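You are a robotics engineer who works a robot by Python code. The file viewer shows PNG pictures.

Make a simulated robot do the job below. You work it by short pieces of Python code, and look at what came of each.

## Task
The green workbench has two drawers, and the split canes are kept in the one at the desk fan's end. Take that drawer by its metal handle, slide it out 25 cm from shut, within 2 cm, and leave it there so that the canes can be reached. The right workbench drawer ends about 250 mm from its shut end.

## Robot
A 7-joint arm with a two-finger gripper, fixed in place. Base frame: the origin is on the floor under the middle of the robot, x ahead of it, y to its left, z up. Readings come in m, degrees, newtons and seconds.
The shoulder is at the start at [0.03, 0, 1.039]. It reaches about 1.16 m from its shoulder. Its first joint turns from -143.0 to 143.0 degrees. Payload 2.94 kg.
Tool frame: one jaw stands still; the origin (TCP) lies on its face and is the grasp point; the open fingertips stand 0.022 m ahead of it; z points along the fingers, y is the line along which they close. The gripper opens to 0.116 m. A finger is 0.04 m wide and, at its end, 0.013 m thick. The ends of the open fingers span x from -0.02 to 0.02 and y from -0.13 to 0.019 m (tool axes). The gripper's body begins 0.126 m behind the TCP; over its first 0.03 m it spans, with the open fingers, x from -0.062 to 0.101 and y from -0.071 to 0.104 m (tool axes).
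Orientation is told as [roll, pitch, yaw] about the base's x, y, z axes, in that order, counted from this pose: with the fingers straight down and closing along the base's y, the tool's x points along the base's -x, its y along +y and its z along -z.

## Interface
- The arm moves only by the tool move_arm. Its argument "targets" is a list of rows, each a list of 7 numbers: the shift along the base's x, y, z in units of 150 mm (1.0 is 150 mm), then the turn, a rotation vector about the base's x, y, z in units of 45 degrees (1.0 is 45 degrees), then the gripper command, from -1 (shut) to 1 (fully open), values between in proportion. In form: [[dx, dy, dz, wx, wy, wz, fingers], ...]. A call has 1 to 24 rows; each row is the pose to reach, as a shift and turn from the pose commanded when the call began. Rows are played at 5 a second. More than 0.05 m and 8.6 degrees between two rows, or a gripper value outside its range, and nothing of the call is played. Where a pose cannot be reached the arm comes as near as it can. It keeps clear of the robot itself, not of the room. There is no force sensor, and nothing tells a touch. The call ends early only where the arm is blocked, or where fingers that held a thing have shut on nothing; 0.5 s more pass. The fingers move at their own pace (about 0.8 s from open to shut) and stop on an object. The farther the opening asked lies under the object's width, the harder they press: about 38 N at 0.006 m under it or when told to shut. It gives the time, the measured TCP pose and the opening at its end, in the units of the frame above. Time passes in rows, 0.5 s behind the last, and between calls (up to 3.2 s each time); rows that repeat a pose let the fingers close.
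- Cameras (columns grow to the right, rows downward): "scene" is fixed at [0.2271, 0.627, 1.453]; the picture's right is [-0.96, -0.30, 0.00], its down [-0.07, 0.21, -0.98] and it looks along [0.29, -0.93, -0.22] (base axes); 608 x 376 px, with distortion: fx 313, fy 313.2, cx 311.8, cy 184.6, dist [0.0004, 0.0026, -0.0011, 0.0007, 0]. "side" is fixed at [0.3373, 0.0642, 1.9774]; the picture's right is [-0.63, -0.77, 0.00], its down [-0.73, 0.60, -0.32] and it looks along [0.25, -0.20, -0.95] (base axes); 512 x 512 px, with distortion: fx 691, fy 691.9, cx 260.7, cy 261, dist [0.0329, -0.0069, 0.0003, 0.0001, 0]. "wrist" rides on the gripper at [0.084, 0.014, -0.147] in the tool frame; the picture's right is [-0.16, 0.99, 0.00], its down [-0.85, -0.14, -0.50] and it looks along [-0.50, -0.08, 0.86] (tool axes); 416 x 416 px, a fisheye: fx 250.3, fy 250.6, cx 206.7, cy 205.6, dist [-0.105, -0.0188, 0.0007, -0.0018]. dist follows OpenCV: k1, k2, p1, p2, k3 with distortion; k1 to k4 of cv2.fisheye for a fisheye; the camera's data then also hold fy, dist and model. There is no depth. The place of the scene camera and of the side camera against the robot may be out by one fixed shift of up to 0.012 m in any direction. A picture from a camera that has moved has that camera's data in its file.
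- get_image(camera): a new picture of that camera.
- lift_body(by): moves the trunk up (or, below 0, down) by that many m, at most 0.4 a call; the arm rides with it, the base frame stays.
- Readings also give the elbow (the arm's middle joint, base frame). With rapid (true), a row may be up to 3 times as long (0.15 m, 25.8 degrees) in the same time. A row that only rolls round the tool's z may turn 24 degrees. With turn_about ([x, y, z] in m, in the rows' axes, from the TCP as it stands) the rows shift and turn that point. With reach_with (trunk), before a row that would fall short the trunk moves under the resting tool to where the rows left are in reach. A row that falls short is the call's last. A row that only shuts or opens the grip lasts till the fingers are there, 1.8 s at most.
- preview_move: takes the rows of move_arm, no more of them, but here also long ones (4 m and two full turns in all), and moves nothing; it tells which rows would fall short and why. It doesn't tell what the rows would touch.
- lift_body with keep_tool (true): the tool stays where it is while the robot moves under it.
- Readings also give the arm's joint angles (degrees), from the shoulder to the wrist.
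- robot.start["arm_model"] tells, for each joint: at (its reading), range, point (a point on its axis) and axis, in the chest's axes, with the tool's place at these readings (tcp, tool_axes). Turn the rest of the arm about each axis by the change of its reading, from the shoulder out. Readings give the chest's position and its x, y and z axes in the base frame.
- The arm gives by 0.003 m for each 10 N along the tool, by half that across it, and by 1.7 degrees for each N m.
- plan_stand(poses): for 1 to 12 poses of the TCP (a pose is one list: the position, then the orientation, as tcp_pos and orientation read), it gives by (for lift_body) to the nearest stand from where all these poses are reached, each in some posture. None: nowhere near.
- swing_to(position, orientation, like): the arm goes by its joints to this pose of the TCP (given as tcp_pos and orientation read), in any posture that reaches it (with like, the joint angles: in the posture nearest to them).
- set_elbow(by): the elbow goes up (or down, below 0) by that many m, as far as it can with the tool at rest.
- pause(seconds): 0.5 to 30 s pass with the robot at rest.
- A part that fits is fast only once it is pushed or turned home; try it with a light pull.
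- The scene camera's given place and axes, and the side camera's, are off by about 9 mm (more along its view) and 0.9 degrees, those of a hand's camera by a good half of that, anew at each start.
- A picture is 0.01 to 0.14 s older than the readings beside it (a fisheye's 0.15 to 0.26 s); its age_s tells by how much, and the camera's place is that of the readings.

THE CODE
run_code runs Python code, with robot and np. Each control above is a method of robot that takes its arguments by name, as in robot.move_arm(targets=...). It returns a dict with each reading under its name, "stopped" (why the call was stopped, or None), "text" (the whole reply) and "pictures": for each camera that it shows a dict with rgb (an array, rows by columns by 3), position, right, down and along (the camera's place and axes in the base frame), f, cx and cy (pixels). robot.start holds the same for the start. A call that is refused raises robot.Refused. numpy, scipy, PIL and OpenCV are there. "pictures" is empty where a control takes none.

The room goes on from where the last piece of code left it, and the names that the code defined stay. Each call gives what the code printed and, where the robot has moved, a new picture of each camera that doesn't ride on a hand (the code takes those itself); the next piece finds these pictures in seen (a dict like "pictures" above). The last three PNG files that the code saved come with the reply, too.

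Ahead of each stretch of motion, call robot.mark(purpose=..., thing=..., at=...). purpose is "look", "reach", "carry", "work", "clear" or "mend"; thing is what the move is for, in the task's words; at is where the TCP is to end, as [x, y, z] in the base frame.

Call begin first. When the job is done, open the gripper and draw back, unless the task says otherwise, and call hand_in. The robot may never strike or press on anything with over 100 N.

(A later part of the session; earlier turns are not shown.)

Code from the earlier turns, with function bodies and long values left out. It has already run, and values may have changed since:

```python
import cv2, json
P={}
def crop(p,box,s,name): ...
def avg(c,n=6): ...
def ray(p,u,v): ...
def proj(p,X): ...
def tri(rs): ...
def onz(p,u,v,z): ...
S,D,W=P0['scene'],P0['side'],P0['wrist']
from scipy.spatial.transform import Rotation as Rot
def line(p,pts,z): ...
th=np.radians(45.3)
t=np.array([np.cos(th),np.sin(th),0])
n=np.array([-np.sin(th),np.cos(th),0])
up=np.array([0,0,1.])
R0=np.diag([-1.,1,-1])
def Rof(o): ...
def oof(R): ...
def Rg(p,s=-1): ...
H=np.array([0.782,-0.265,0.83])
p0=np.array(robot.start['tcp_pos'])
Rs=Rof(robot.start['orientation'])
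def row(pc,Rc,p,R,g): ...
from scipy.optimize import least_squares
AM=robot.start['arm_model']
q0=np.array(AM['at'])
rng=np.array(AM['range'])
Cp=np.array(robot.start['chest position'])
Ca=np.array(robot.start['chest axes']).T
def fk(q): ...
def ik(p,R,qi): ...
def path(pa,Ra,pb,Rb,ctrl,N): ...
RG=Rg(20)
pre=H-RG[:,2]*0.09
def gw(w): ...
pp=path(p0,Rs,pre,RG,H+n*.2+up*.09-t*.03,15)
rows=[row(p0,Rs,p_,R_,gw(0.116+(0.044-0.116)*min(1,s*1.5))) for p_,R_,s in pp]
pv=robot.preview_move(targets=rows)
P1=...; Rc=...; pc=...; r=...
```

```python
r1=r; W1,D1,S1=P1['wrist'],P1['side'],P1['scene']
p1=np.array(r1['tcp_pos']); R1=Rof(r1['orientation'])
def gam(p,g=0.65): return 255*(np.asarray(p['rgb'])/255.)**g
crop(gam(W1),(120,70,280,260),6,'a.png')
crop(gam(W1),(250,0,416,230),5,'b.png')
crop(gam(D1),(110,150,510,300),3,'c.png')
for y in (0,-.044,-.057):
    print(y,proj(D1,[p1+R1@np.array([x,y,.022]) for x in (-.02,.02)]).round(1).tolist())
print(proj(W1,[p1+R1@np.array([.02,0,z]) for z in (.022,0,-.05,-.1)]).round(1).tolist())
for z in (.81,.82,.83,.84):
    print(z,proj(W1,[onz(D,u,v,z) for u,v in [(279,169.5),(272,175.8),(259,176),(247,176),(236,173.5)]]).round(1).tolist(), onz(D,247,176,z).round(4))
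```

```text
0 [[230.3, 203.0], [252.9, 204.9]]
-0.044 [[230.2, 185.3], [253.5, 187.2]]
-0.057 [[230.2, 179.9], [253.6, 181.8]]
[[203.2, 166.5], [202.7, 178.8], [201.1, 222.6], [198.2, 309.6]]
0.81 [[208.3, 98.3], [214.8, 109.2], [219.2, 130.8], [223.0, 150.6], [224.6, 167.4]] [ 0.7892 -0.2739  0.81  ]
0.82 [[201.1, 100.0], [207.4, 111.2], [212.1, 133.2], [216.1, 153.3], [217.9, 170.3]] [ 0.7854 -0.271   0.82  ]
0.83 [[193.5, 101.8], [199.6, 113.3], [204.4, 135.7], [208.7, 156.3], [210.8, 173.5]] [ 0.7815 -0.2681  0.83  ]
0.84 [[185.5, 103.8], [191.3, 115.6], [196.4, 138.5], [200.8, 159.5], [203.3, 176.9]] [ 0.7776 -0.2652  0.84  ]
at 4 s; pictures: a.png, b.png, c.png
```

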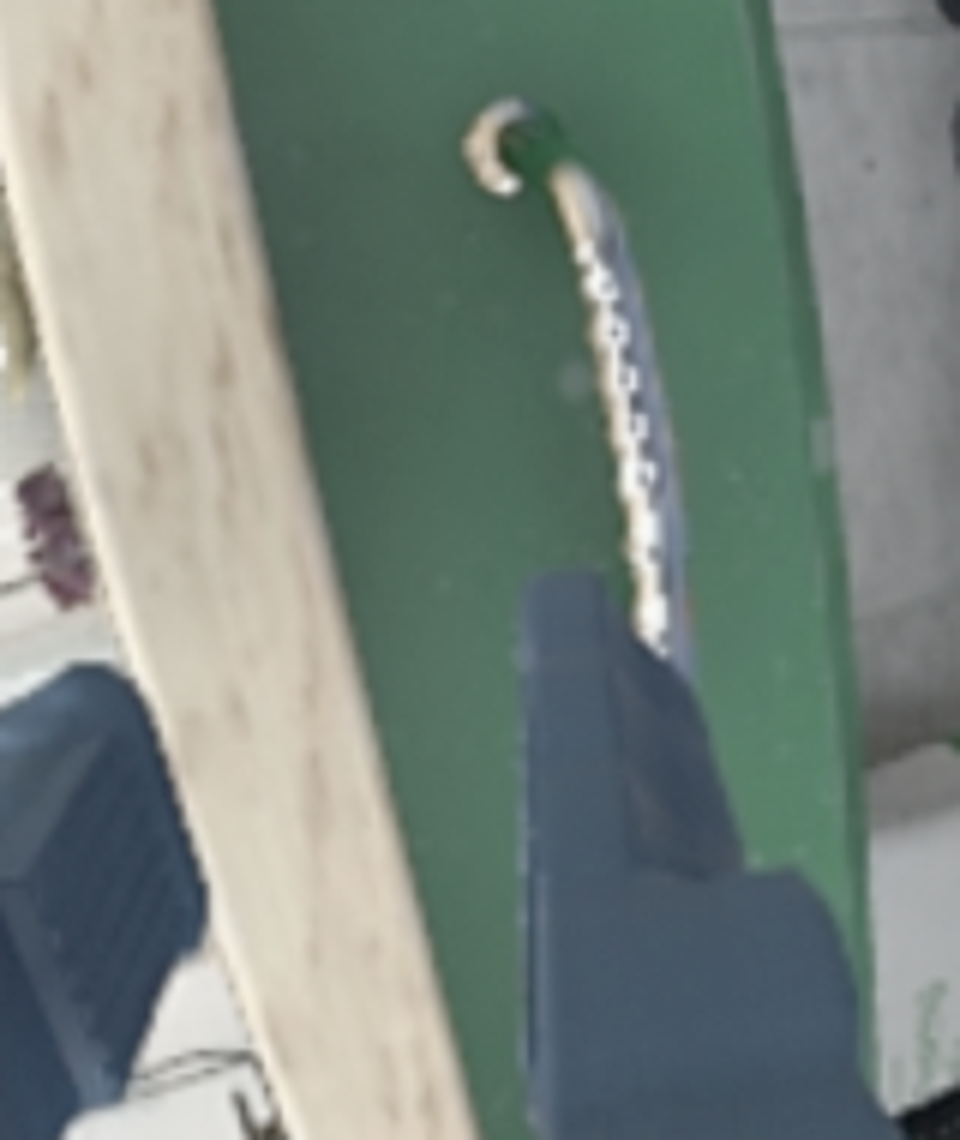

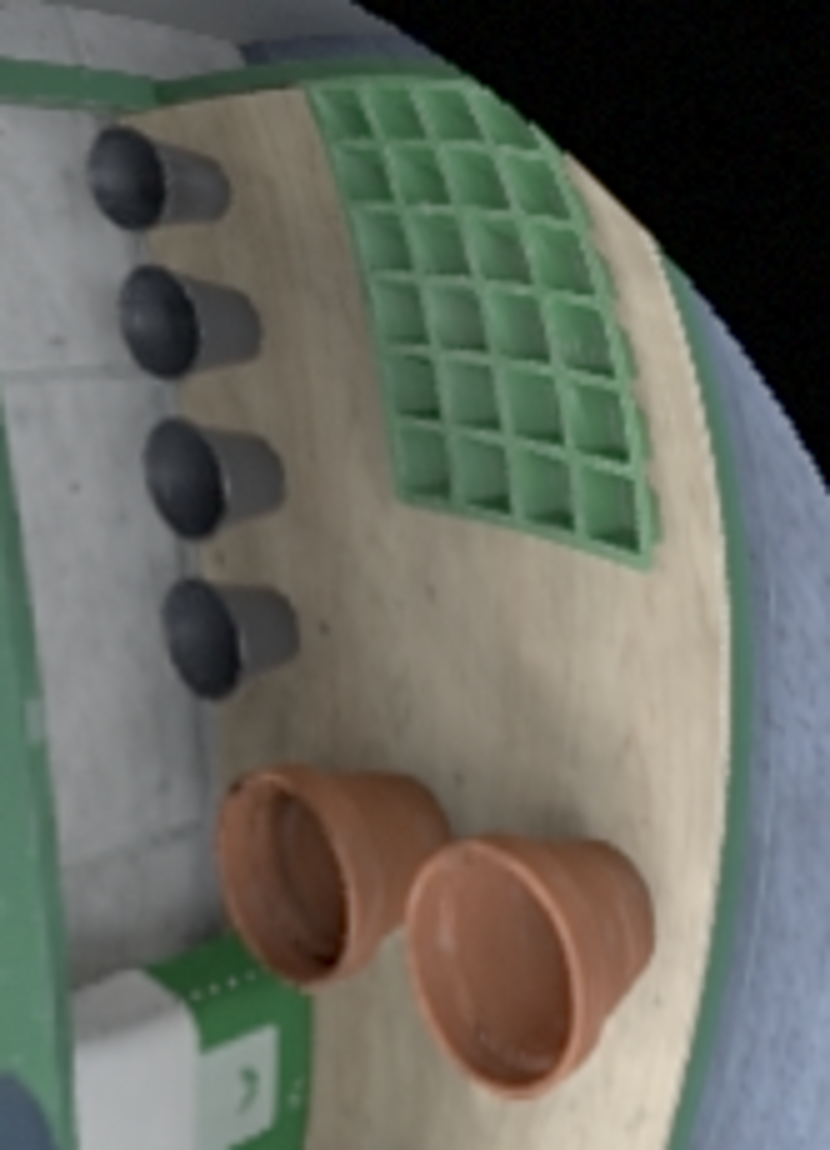

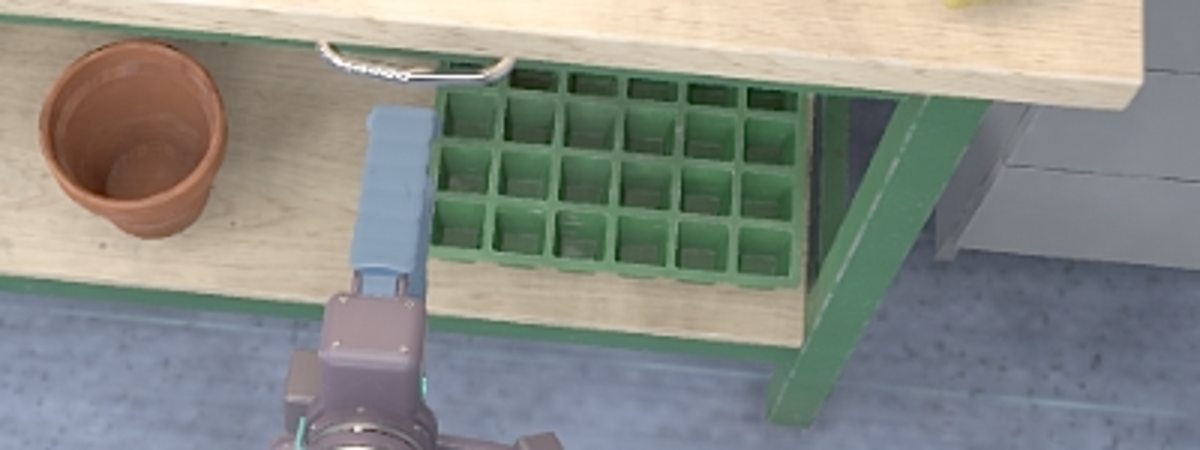

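```python
cams={'S':(S,0),'D':(D,1),'W':(W,2),'W1':(W1,2)}
def adj(p,x):
    A=np.array([p['right'],p['down'],p['along']]).T
    B=A@Rot.from_rotvec(x[3:6]).as_matrix(); q=dict(p)
    q['position']=np.array(p['position'])+A@x[:3]; q['right'],q['down'],q['along']=B.T; return q
FF={
'ct':dict(S=(336.5,243.2),W=(28,174.5),D=(490.8,177.2)),
'cb':dict(S=(336.8,251.2),W=(39.5,165),D=(484.5,185.5)),
'cup':dict(S=(274.8,226),D=(370.5,71),W=(111.8,328.8),W1=(75,51.5)),
'sp':dict(S=(274.8,248.5),D=(345.5,129),W=(154.5,292.5)),
'tfl':dict(D=(250.2,234.2),W1=(379.7,113.9)),
'tbl':dict(S=(225.3,351.3),W=(188.8,226.2),W1=(329.1,99.7)),
'tbr':dict(S=(286,331.5),W=(121.2,186.2),W1=(310.5,16.7)),
'tfr':dict(S=(304.2,358.5),W=(146.2,141.2),D=(375.2,244.8)),
'pot':dict(D=(153.8,190.8),W1=(348.9,193.1)),
'b1':dict(S=(261.5,308.8),W1=(274.9,35.1)),'b2':dict(S=(238.5,315.8),W1=(281.1,63.9)),
'b3':dict(S=(214.5,322.5),W1=(286.5,95.1)),'b4':dict(S=(188.8,329.8),W1=(289.9,127.1)),
'hb':dict(S=(251,277.9),W1=(204.5,93.8)),
}
names=list(FF)
X0=np.array([tri([ray(cams[c][0],*uv) for c,uv in FF[k].items()])[0] for k in names])
hD=[(272,175.8),(259,176),(247,176),(238,174)]
def hw1(v): return np.interp(v,[103,120,136,153,170,178],[217.5,222,225.2,228,229.5,230])
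def res(x,show=False):
    C={k:adj(p,x[6*i:6*i+6]) for k,(p,i) in cams.items()}
    zh=x[18]; X=x[19:].reshape(-1,3); r=[]
    for i,(sp,sr) in enumerate([(.009,.6),(.009,.6),(.0035,.35)]):
        r+=list(x[6*i:6*i+3]/sp)+list(np.degrees(x[6*i+3:6*i+6])/sr)
    for k,Xk in zip(names,X):
        for c,uv in FF[k].items():
            e=proj(C[c],Xk)[0]-uv; r+=list(e/0.8)
            if show and np.abs(e).max()>1: print(k,c,e.round(1))
    for uv in hD:
        u,v=proj(C['W1'],onz(C['D'],*uv,zh))[0]; r.append((u-hw1(v))/1.)
    u,v=proj(C['S'],onz(C['D'],247,176,zh))[0]; r.append((v-(288.4-0.25*(u-237)))/.7)
    r.append((X[names.index('hb')][2]-zh)/.001)
    r.append((X[names.index('hb')]-onz(C['D'],279.7,169,zh))@t/.003)
    r+=list((X[0]-X[1])[:2]/.002)
    e=proj(C['W1'],[p1+R1@np.array([.02,0,z]) for z in (.022,-.02)]); r+=list((e[:,0]-[206.3,206.6])/1.)
    e2=proj(C['S'],p0+Rs@np.array([0,.008,.022]))[0]-(310.5,251.3); r+=list(e2/1.5)
    e3=proj(C['D'],p1+R1@np.array([0,-.05,.022]))[0]-(244,185.5); r+=list(e3/[1,3])
    if show: print(e,e2,e3); return C
    return np.array(r)
sol=least_squares(res,np.r_[np.zeros(18),.815,X0.ravel()],x_scale=0.01)
x=sol.x; C=res(x,True); print(sol.cost)
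for i in range(3): print(x[6*i:6*i+3].round(4),np.degrees(x[6*i+3:6*i+6]).round(2))
cov=np.linalg.inv(sol.jac.T@sol.jac); zh=x[18]; print('zh',zh,cov[18,18]**.5)
X=dict(zip(names,x[19:].reshape(-1,3)))
Hm=onz(C['D'],247,176,zh); print('Hm',Hm, 'tool',R1.T@(Hm-p1))
B=np.array([t,n,up])
for k in ('ct','cb','hb','sp'): print(k,X[k].round(4),(B@(X[k]-Hm)).round(4))
for uv in [(217,164.5),(279,169.5),(236,173.5),(259,176)]: print((B@(onz(C['D'],*uv,zh)-Hm)).round(4))
print((B@(onz(C['S'],217,286.2,zh)-Hm)).round(4))
line(C['D'],[(484.5,185.5),(0,120+74/3-.5)],X['cb'][2]); line(C['S'],[(336.8,251.2),(0,220+443/4-.5)],X['cb'][2])
print('dia',10.3/250*np.linalg.norm(Hm-C['W1']['position']))
```

```text
cup W [0.  1.6]
[[206.27785108 164.09277186]
 [206.15107877 189.94766803]] [-0.85752357  0.99687474] [-0.52880635  1.54024006]
10.767413544491278
[-0.0024  0.0098 -0.0009] [-0.49 -0.34 -0.44]
[ 0.0005 -0.0009  0.0077] [ 0.27 -0.14 -0.21]
[-0.002   0.0014 -0.0017] [-0.21 -0.14  0.38]
zh 0.8031853521027764 0.001248112397584162
Hm [ 0.79906237 -0.27759824  0.80318535] tool [-0.00282229  0.02029942  0.12143022]
ct [ 0.4967 -0.5681  0.9028] [-0.4192  0.0106  0.0997]
cb [ 0.4968 -0.5683  0.8684] [-0.4193  0.0103  0.0652]
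hb [ 0.7881 -0.3565  0.8029] [-0.0638 -0.0477 -0.0003]
sp [ 0.72   -0.4354  0.9087] [-0.1678 -0.0548  0.1055]
[ 0.0585 -0.0182  0.    ]
[-0.0582 -0.0191  0.    ]
[ 0.021  -0.0031  0.    ]
[-0.0223 -0.0022  0.    ]
[ 0.0669 -0.0502  0.    ]
[[0.497, -0.568, 0.868], [1.1, 0.044, 0.868]] 45.43
[[0.495, -0.565, 0.868], [1.237, 0.192, 0.868]] 45.55
dia 0.011712208698462208
at 4 s; pictures: none, as the robot has not moved
```

```python
th=np.radians(45.45); t=np.array([np.cos(th),np.sin(th),0]); n=np.array([-np.sin(th),np.cos(th),0]); B=np.array([t,n,up])
def ontool(u,v,xx=.02):
    o,d=ray(C['W1'],u,v); o=R1.T@(o-p1); d=R1.T@d; return o+d*(xx-o[0])/d[0]
out=np.array([ontool(u/2,v/2) for u,v in [(272,361),(240,377),(215,413),(185,452),(160,495),(135,530),(110,580),(88,620),(75,665)]])
print(out.round(4)); piv=ontool(114/2,690/2,.016); print('pivot',piv.round(4)); print('pad',ontool(277/2,366/2).round(4),ontool(239/2,433/2).round(4))
q=np.array(r1['joint angles'])
for pit in (8,10,12,15,20):
    R=Rg(pit); G=Hm+R[:,1]*.0095+R[:,2]*.002
    for w in (.03,.026):
        a=(0.044-w)/abs(piv[2]); o2=(out-piv)@Rot.from_rotvec([-a,0,0]).as_matrix().T+piv
        Z=(G+o2@R.T-Hm)@B.T
        print(pit,w,'top at edge',np.interp(.012,Z[:,1],Z[:,2]).round(4))
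    print(ik(G,R,q), robot.preview_move(targets=[row(pc,Rc,G+n*d,R,0) for d in (.05,0,.125,.25,.33)])['text'])
```

```text
[[ 0.02   -0.053   0.0144]
 [ 0.02   -0.0636  0.0051]
 [ 0.02   -0.0645 -0.0203]
 [ 0.02   -0.0672 -0.0418]
 [ 0.02   -0.0673 -0.0618]
 [ 0.02   -0.0697 -0.0758]
 [ 0.02   -0.07   -0.0937]
 [ 0.02   -0.0719 -0.1072]
 [ 0.02   -0.0711 -0.1215]]
pivot [ 0.016  -0.0604 -0.1224]
pad [ 0.02   -0.0494  0.0086] [ 0.02   -0.0503 -0.0356]
8 0.03 top at edge 0.0454
8 0.026 top at edge 0.0419
(array([   8.01031589,   36.99992005,   -2.5920411 ,    6.93781536,
       -126.94916221,   17.01896299,   56.61378018]), np.float64(38.7337184965523)) every row is in reach
10 0.03 top at edge 0.0465
10 0.026 top at edge 0.0429
(array([   7.98550966,   36.82595252,   -2.69270066,    6.76975596,
       -124.51636422,   16.43129606,   54.41555739]), np.float64(35.06216679220804)) every row is in reach
12 0.03 top at edge 0.0476
12 0.026 top at edge 0.044
(array([   7.97993656,   36.61823729,   -2.79934081,    6.62800618,
       -121.87835796,   15.8612506 ,   52.03098742]), np.float64(31.62431799680897)) every row is in reach
15 0.03 top at edge 0.0496
15 0.026 top at edge 0.046
(array([   8.02161859,   36.29402226,   -2.97918302,    6.35722566,
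       -117.28291606,   15.00993278,   47.72703083]), np.float64(26.937611034862638)) every row is in reach
20 0.03 top at edge 0.0533
20 0.026 top at edge 0.0497
(array([   8.24608116,   35.74495555,   -3.32258214,    5.62955812,
       -107.11358606,   13.65711244,   37.66543403]), np.float64(20.47556035059008)) every row is in reach
at 4 s; pictures: scene, side
```

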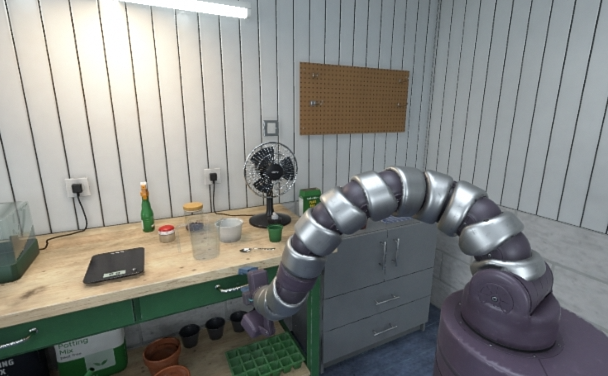

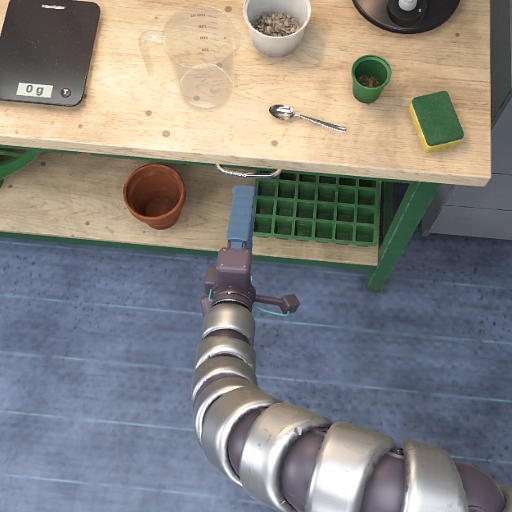

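```python
print('model err',(fk(q)[0]-p1).round(3))
RG=Rg(15); G=Hm+RG[:,1]*.0115+RG[:,2]*.002
print(robot.preview_move(targets=[row(pc,Rc,G+n*d,RG,0) for d in (.05,0,-.01,-.02,-.04,-.06)])['text'])
ctrl=G-RG[:,2]*.075; N=10; rows=[]; rv=Rot.from_matrix(RG@Rc.T).as_rotvec()
for i in range(1,N+1):
    u=i/N; s=0.3*u+0.7*(3*u*u-2*u**3)
    p_=(1-s)**3*pc+3*s*(1-s)**2*(G-RG[:,2]*.09)+3*s*s*(1-s)*(G-RG[:,2]*.04)+s**3*G
    k=min(1,s*1.8); R_=Rot.from_rotvec(rv*k).as_matrix()@Rc
    rows.append(row(pc,Rc,p_,R_,gw(0.028)))
    print((R_.T@(Hm-p_)).round(4))
pv=robot.preview_move(targets=rows); print(pv['text'])
if 'every row is in reach' in pv['text']:
    robot.mark(purpose='reach',thing='metal handle of the right workbench drawer',at=[float(x) for x in G])
    r=robot.move_arm(targets=rows); print(r['text'],r['stopped']); print('aim',G)
    pc,Rc=G.copy(),RG.copy()
    P2={c:avg(c,3) for c in P}
    crop(gam(P2['wrist']),(0,0,416,416),2,'a.png')
    crop(P2['side'],(180,130,340,290),6,'b.png')
    crop(gam(P2['wrist']),(110,60,270,260),5,'c.png')
```

```text
model err [-0.021 -0.023  0.059]
every row is in reach
[-0.0026  0.0137  0.1139]
[-0.002   0.0075  0.1051]
[-0.0013  0.0013  0.0929]
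[-0.0008 -0.0037  0.0781]
[-0.0004 -0.0071  0.0616]
[-0.0001 -0.0095  0.0445]
[-0.     -0.0109  0.0283]
[-0.     -0.0114  0.0144]
[-0.     -0.0115  0.004 ]
[ 0.     -0.0115 -0.002 ]
every row is in reach
time_s: 6.6
tcp_pos: [0.7957, -0.2769, 0.7949]
orientation: [-74.9, 0.0, 45.5]
width: 0.0283
joint angles: [32.5, 32.6, -19.4, 14.2, -120.9, 21.0, 63.6]
elbow: [0.4668, -0.0706, 1.071]
joints allow a turn about the tool's z of: [120.0, -250.0]
trunk travel left (down, up): [-0.217, 0.273]
chest position: [0.0042, -0.0015, 1.1188]
chest axes: [[1.0, 0.0, -0.0023], [0.0, 1.0, 0.0007], [0.0023, -0.0007, 1.0]] None
aim [ 0.79831797 -0.27686545  0.79155957]
at 7 s; pictures: scene, side, a.png, b.png, c.png
```

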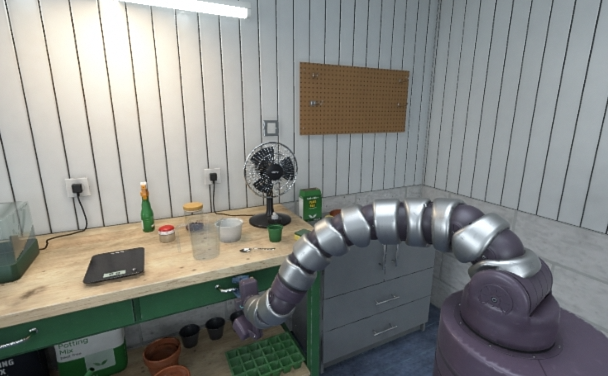

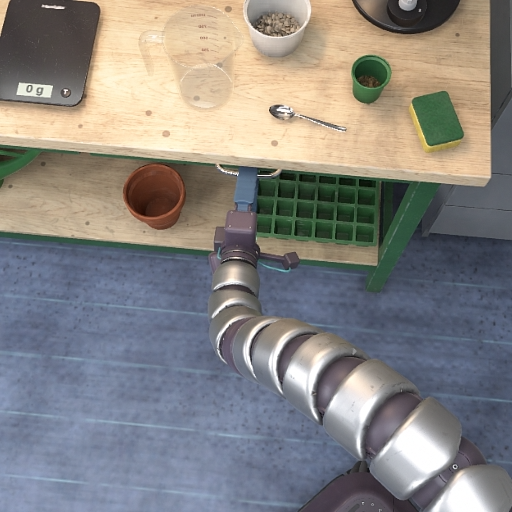

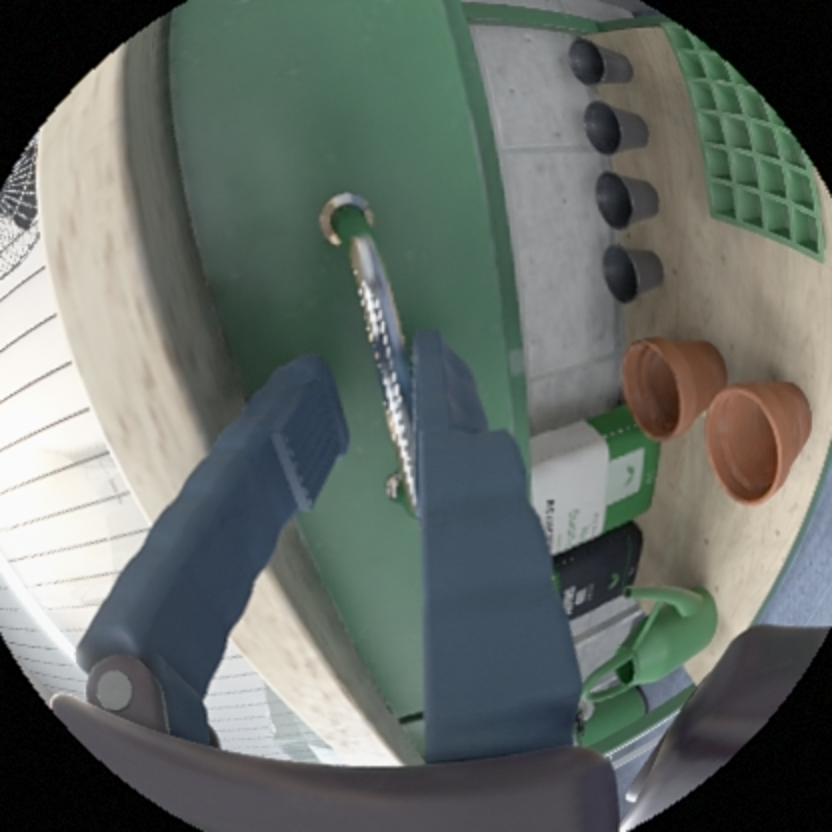

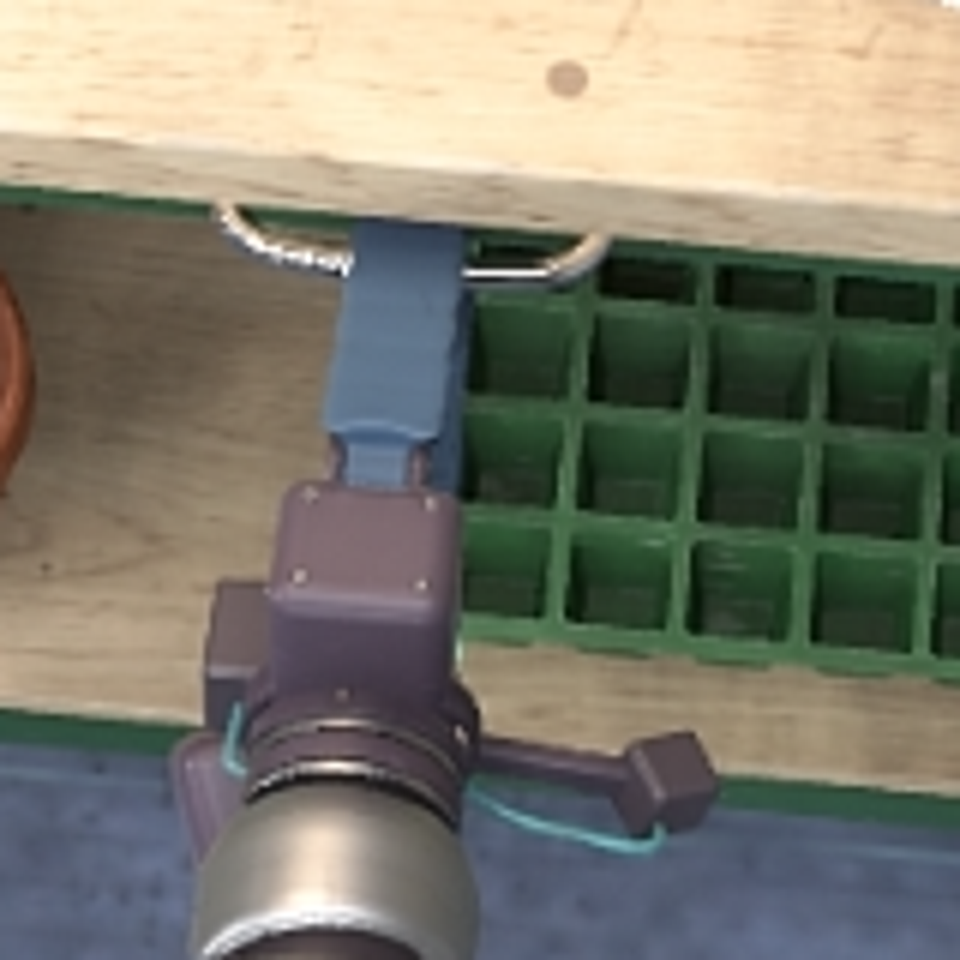

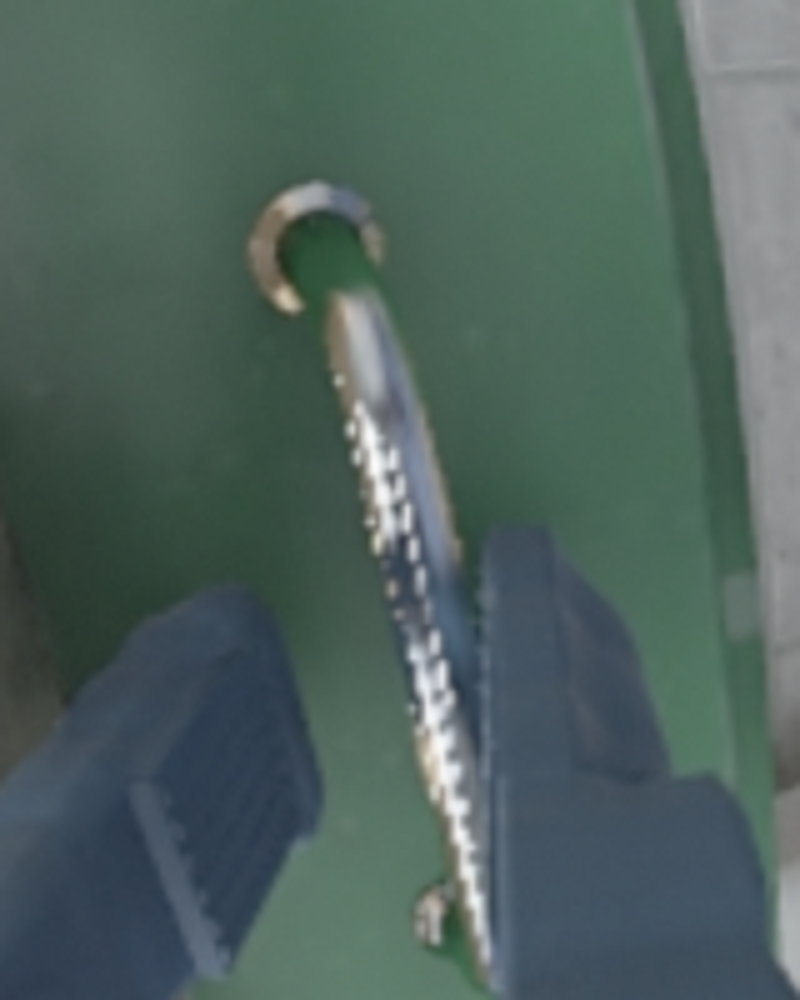

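```python
r2=r; p2=np.array(r2['tcp_pos']); R2=Rof(r2['orientation'])
xs=sol.x; W2=adj(P2['wrist'],xs[12:18])
print(tri([ray(C['W1'],204.5,93.8),ray(W2,110+317/5-.5,60+249/5-.5)]),X['hb'])
for uv in [(110+418/5-.5,60+550/5-.5),(110+445/5-.5,60+700/5-.5),(110+458/5-.5,60+770/5-.5)]:
    o,d=ray(W2,*uv); Xp=o+d*((Hm-o)@n)/(d@n); print(Xp.round(4),(R2.T@(Xp-p2)).round(4))
# is the drawer shut at the start? compare both fronts in the scene view
for uv in [(130/4-.5,220+440/4-.5),(217,286.2),(251,277.9)]: print((B@(onz(C['S'],*uv,zh)-Hm)).round(4))
```

```text
(array([ 0.79350084, -0.36150638,  0.79994458]), [0.00020868583828054688, 0.00020868583828045597]) [ 0.78814868 -0.35650479  0.80292216]
[ 0.7795 -0.2974  0.8015] [ 0.026  -0.0071  0.001 ]
[ 0.7952 -0.2816  0.8022] [ 0.0037 -0.0078  0.0009]
[ 0.8031 -0.2735  0.8026] [-0.0077 -0.0081  0.0008]
[ 0.6042 -0.0602  0.    ]
[ 0.0668 -0.0504  0.    ]
[-0.0641 -0.0506  0.    ]
at 7 s; pictures: none, as the robot has not moved
```

```python
G2=pc+up*0.001
robot.mark(purpose='reach',thing='metal handle of the right workbench drawer',at=[float(x) for x in p2+up*.001])
r=robot.move_arm(targets=[row(pc,Rc,G2,Rc,-1)]); print(r['text'],r['stopped']); pc=G2
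r3=r; p3=np.array(r3['tcp_pos']); P3={'wrist':avg('wrist',2)}
crop(gam(P3['wrist']),(0,0,416,416),2,'a.png')
if 0.007<r['width']<0.015:
    L=0.245; N=18
    ss=[0.5-0.5*np.cos(np.pi*i/N) for i in range(1,N+1)]
    rows=[row(pc,Rc,pc+n*L*s,Rc,-1) for s in ss]
    pv=robot.preview_move(targets=rows); print(pv['text'])
    if 'every row is in reach' in pv['text']:
        robot.mark(purpose='work',thing='right workbench drawer',at=[float(x) for x in p3+n*L])
        r=robot.move_arm(targets=rows); print(r['text'],r['stopped']); pc=pc+n*L
        r4=r; p4=np.array(r['tcp_pos']); print('moved',B@(p4-p3))
        P4={c:avg(c,3) for c in P}
        crop(gam(P4['wrist']),(0,0,416,416),2,'b.png')
        crop(P4['side'],(50,100,470,400),3,'c.png')
```

```text
time_s: 7.1
tcp_pos: [0.7967, -0.2762, 0.7947]
orientation: [-74.8, -0.1, 45.4]
width: 0.0111
joint angles: [32.4, 32.5, -19.3, 14.2, -120.8, 21.0, 63.4]
elbow: [0.4672, -0.0687, 1.0684]
joints allow a turn about the tool's z of: [120.0, -250.0]
trunk travel left (down, up): [-0.217, 0.273]
chest position: [0.0041, -0.0015, 1.1188]
chest axes: [[1.0, 0.0, -0.0022], [0.0, 1.0, 0.0006], [0.0022, -0.0006, 1.0]] None
every row is in reach
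time_s: 10.9
tcp_pos: [0.6232, -0.1039, 0.7949]
orientation: [-75.0, -0.1, 45.8]
width: 0.0108
joint angles: [6.6, 28.5, -28.4, 24.6, -87.8, 23.7, 96.3]
elbow: [0.3849, 0.156, 1.0942]
joints allow a turn about the tool's z of: [80.0, -270.0]
trunk travel left (down, up): [-0.217, 0.273]
chest position: [0.0026, 0.0006, 1.1223]
chest axes: [[1.0, -0.0001, -0.0025], [0.0001, 1.0, -0.0006], [0.0025, 0.0006, 1.0]] None
moved [1.07191444e-03 2.44516648e-01 2.00000000e-04]
at 11 s; pictures: scene, side, a.png, b.png, c.png
```

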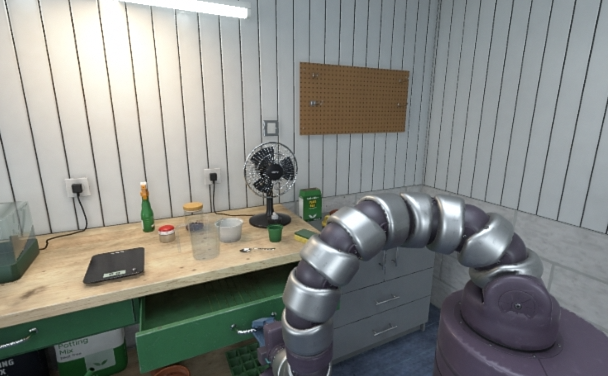

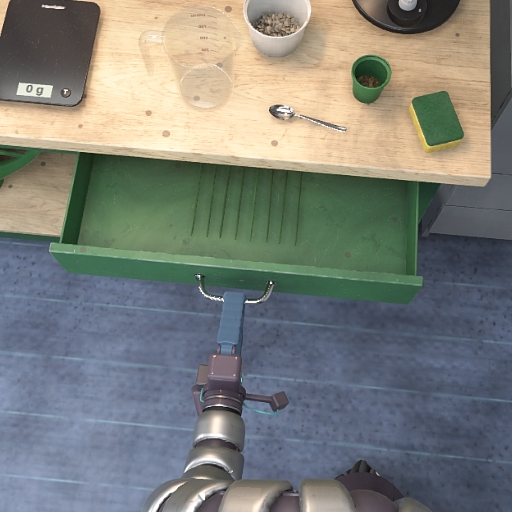

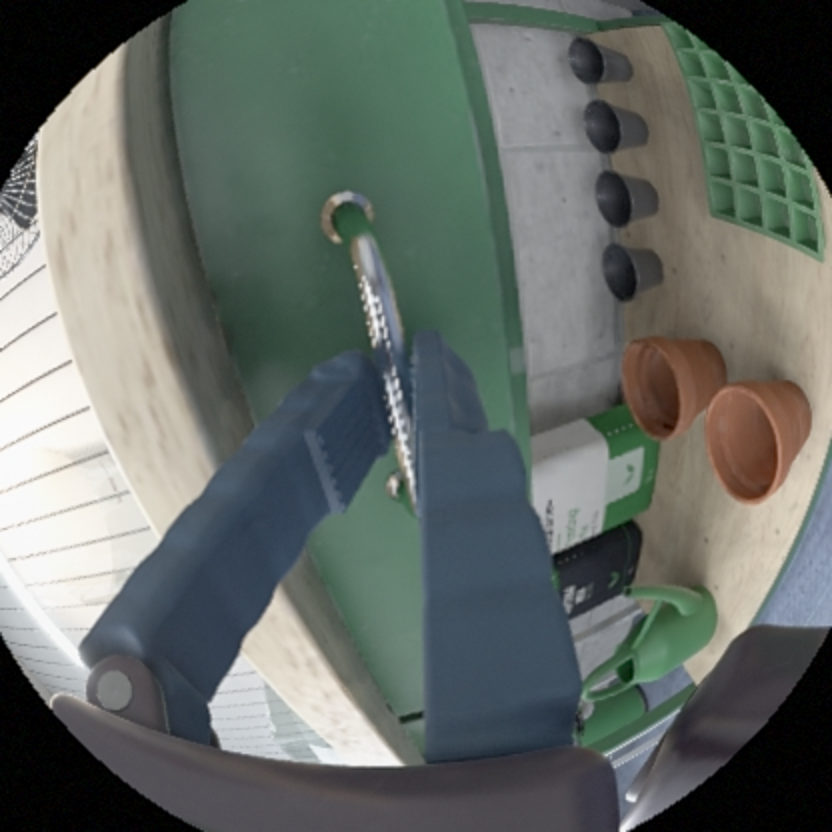

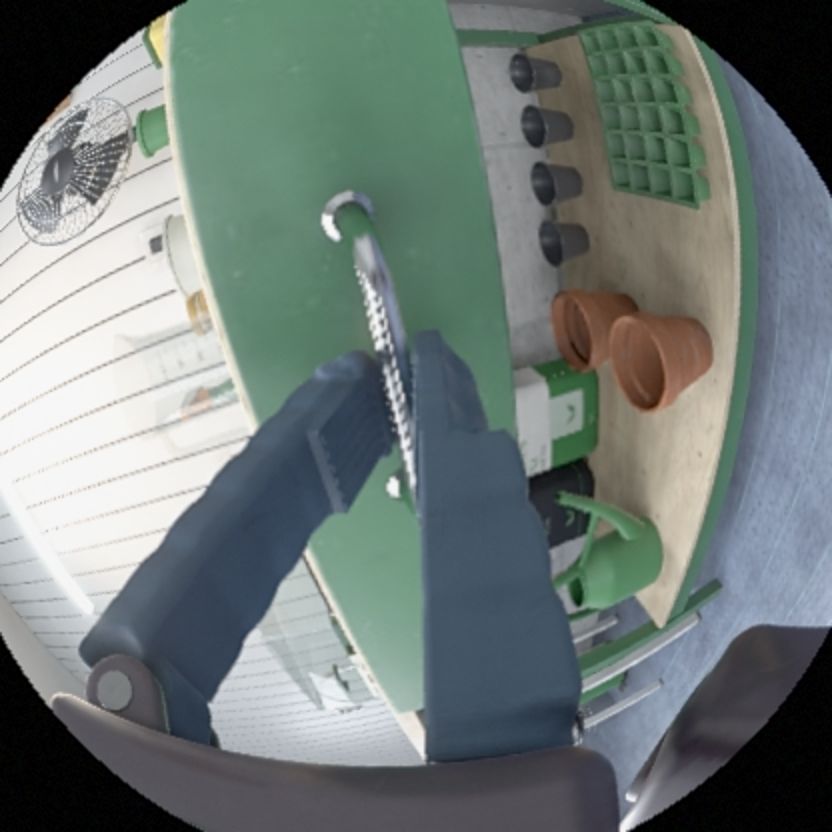

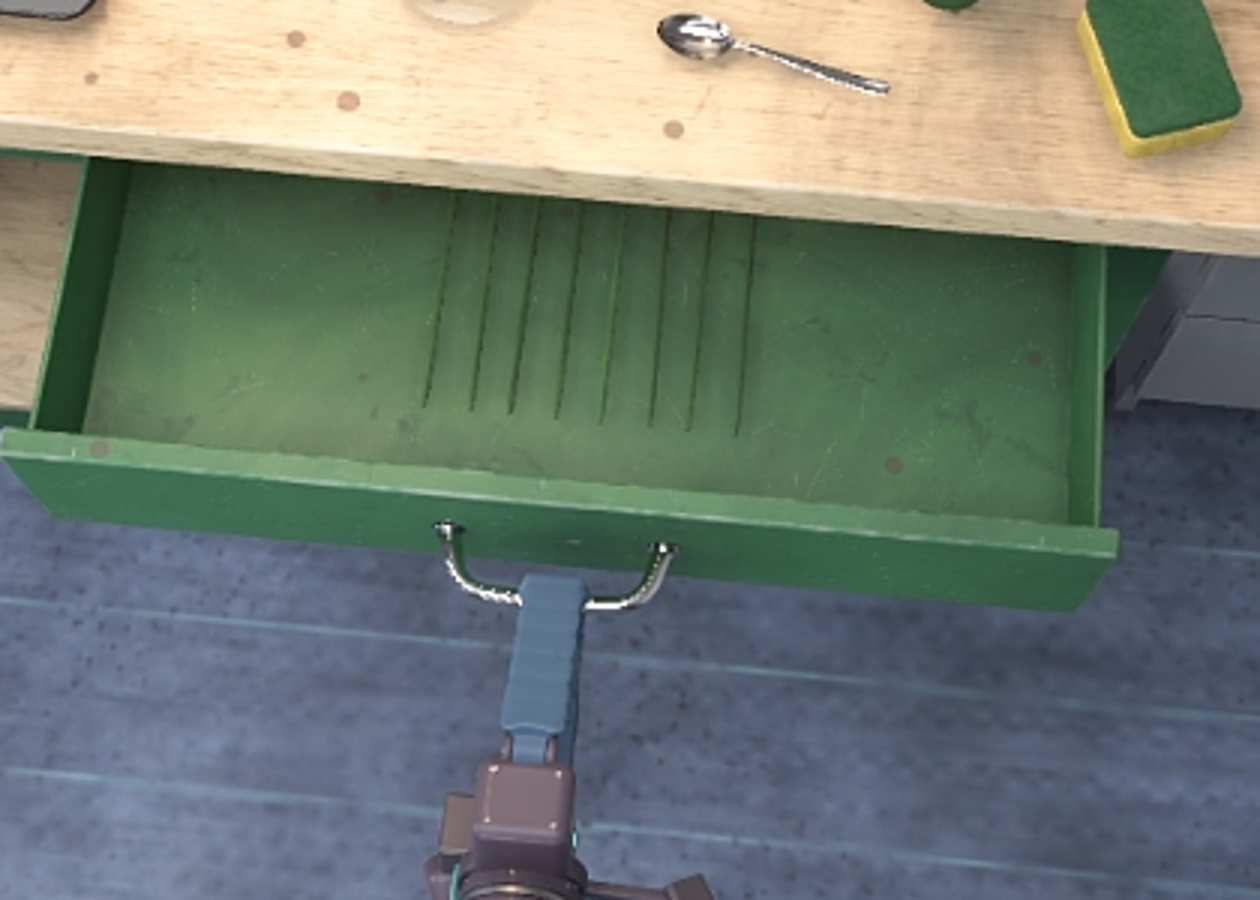

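```python
rows=[row(pc,Rc,pc,Rc,gw(0.04))]
N=7
for i in range(1,N+1):
    s=0.5-0.5*np.cos(np.pi*i/N)
    pe=pc+n*0.13*s+up*(-0.003*min(1,i/1.5)+0.033*s**3)
    rows.append(row(pc,Rc,pe,Rc,gw(min(0.116,0.04+0.019*i))))
pv=robot.preview_move(targets=rows); print(pv['text'])
if 'every row is in reach' in pv['text']:
    robot.mark(purpose='clear',thing='metal handle of the right workbench drawer',at=[float(x) for x in p4+pe-pc])
    r=robot.move_arm(targets=rows); print(r['text'],r['stopped']); pc=pe
    P5={c:avg(c,3) for c in P}
    crop(gam(P5['wrist']),(0,0,416,416),2,'a.png')
    crop(P5['side'],(190,265,280,315),12,'b.png')
    print([ (d,proj(C['D'],Hm+n*d).round(1).tolist()) for d in (.23,.245,.25)])
    a=np.float32(P4['side']['rgb'][235:285,40:170].mean(2)); b=np.float32(P5['side']['rgb'][235:285,40:170].mean(2)); print('front shift since release',cv2.phaseCorrelate(a,b))
```

```text
every row is in reach
time_s: 13.5
tcp_pos: [0.5288, -0.0106, 0.8245]
orientation: [-75.0, -0.2, 45.5]
width: 0.1162
joint angles: [-21.2, 26.6, -27.9, 28.2, -65.0, 19.9, 102.3]
elbow: [0.2769, 0.2828, 1.1099]
joints allow a turn about the tool's z of: [70.0, -280.0]
trunk travel left (down, up): [-0.217, 0.273]
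chest position: [0.0018, 0.0021, 1.1227]
chest axes: [[1.0, 0.0, -0.0016], [0.0, 1.0, -0.0011], [0.0016, 0.0011, 1.0]] None
[(0.23, [[233.8, 294.1]]), (0.245, [[232.9, 302.3]]), (0.25, [[232.6, 305.0]])]
front shift since release ((0.4863349994468109, -0.03890440642602755), 0.9889431689933494)
at 13 s; pictures: scene, side, a.png, b.png
```

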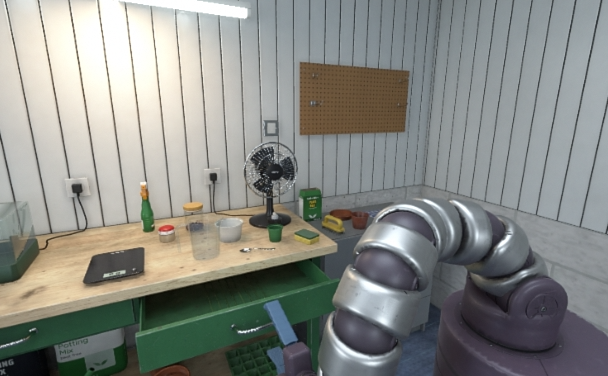

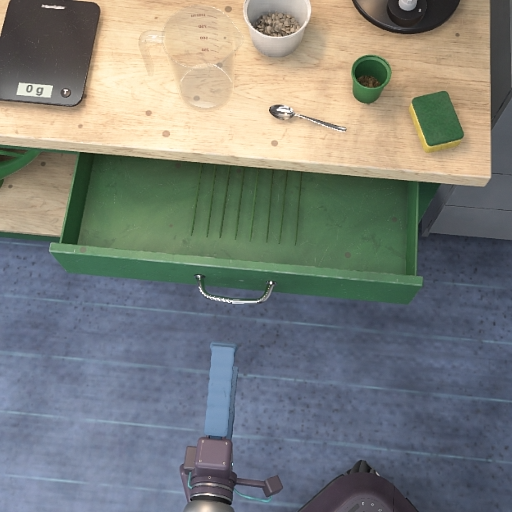

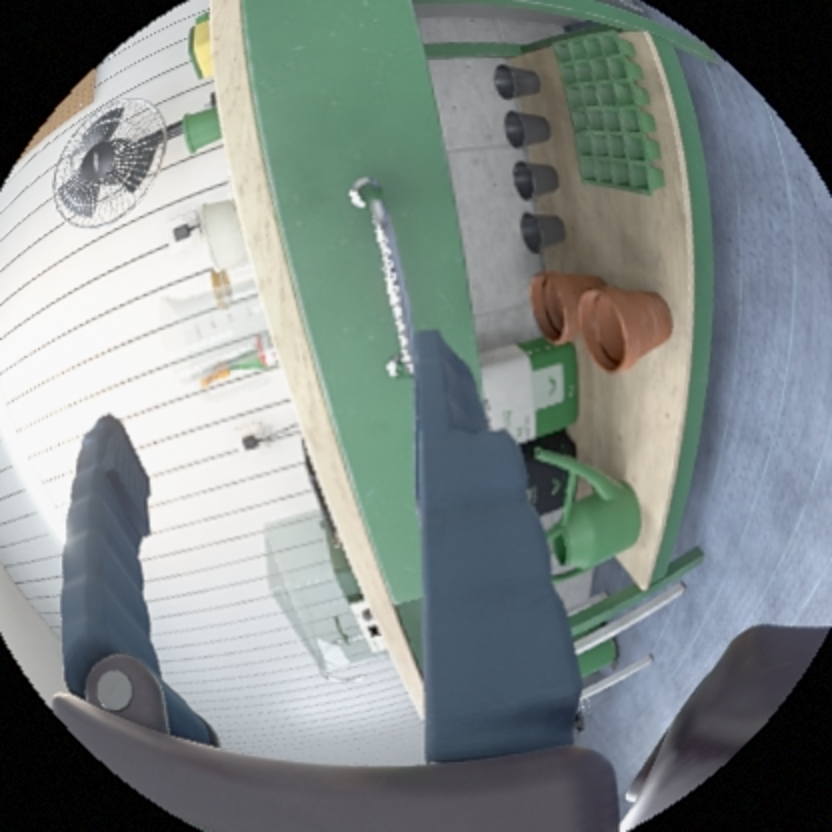

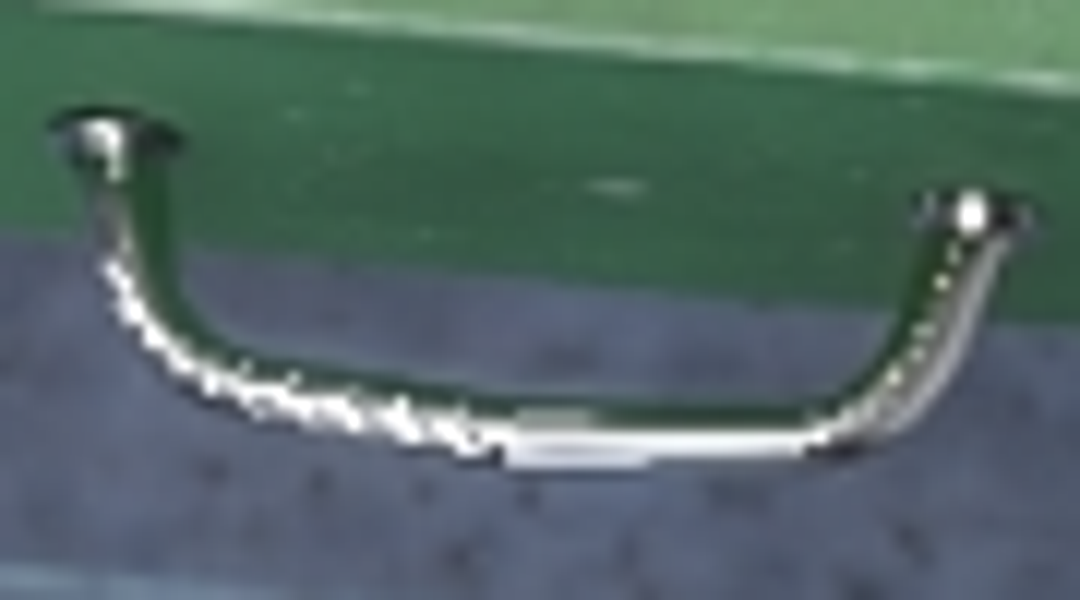

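Request:
hand_in()

```text
Handed in.
```

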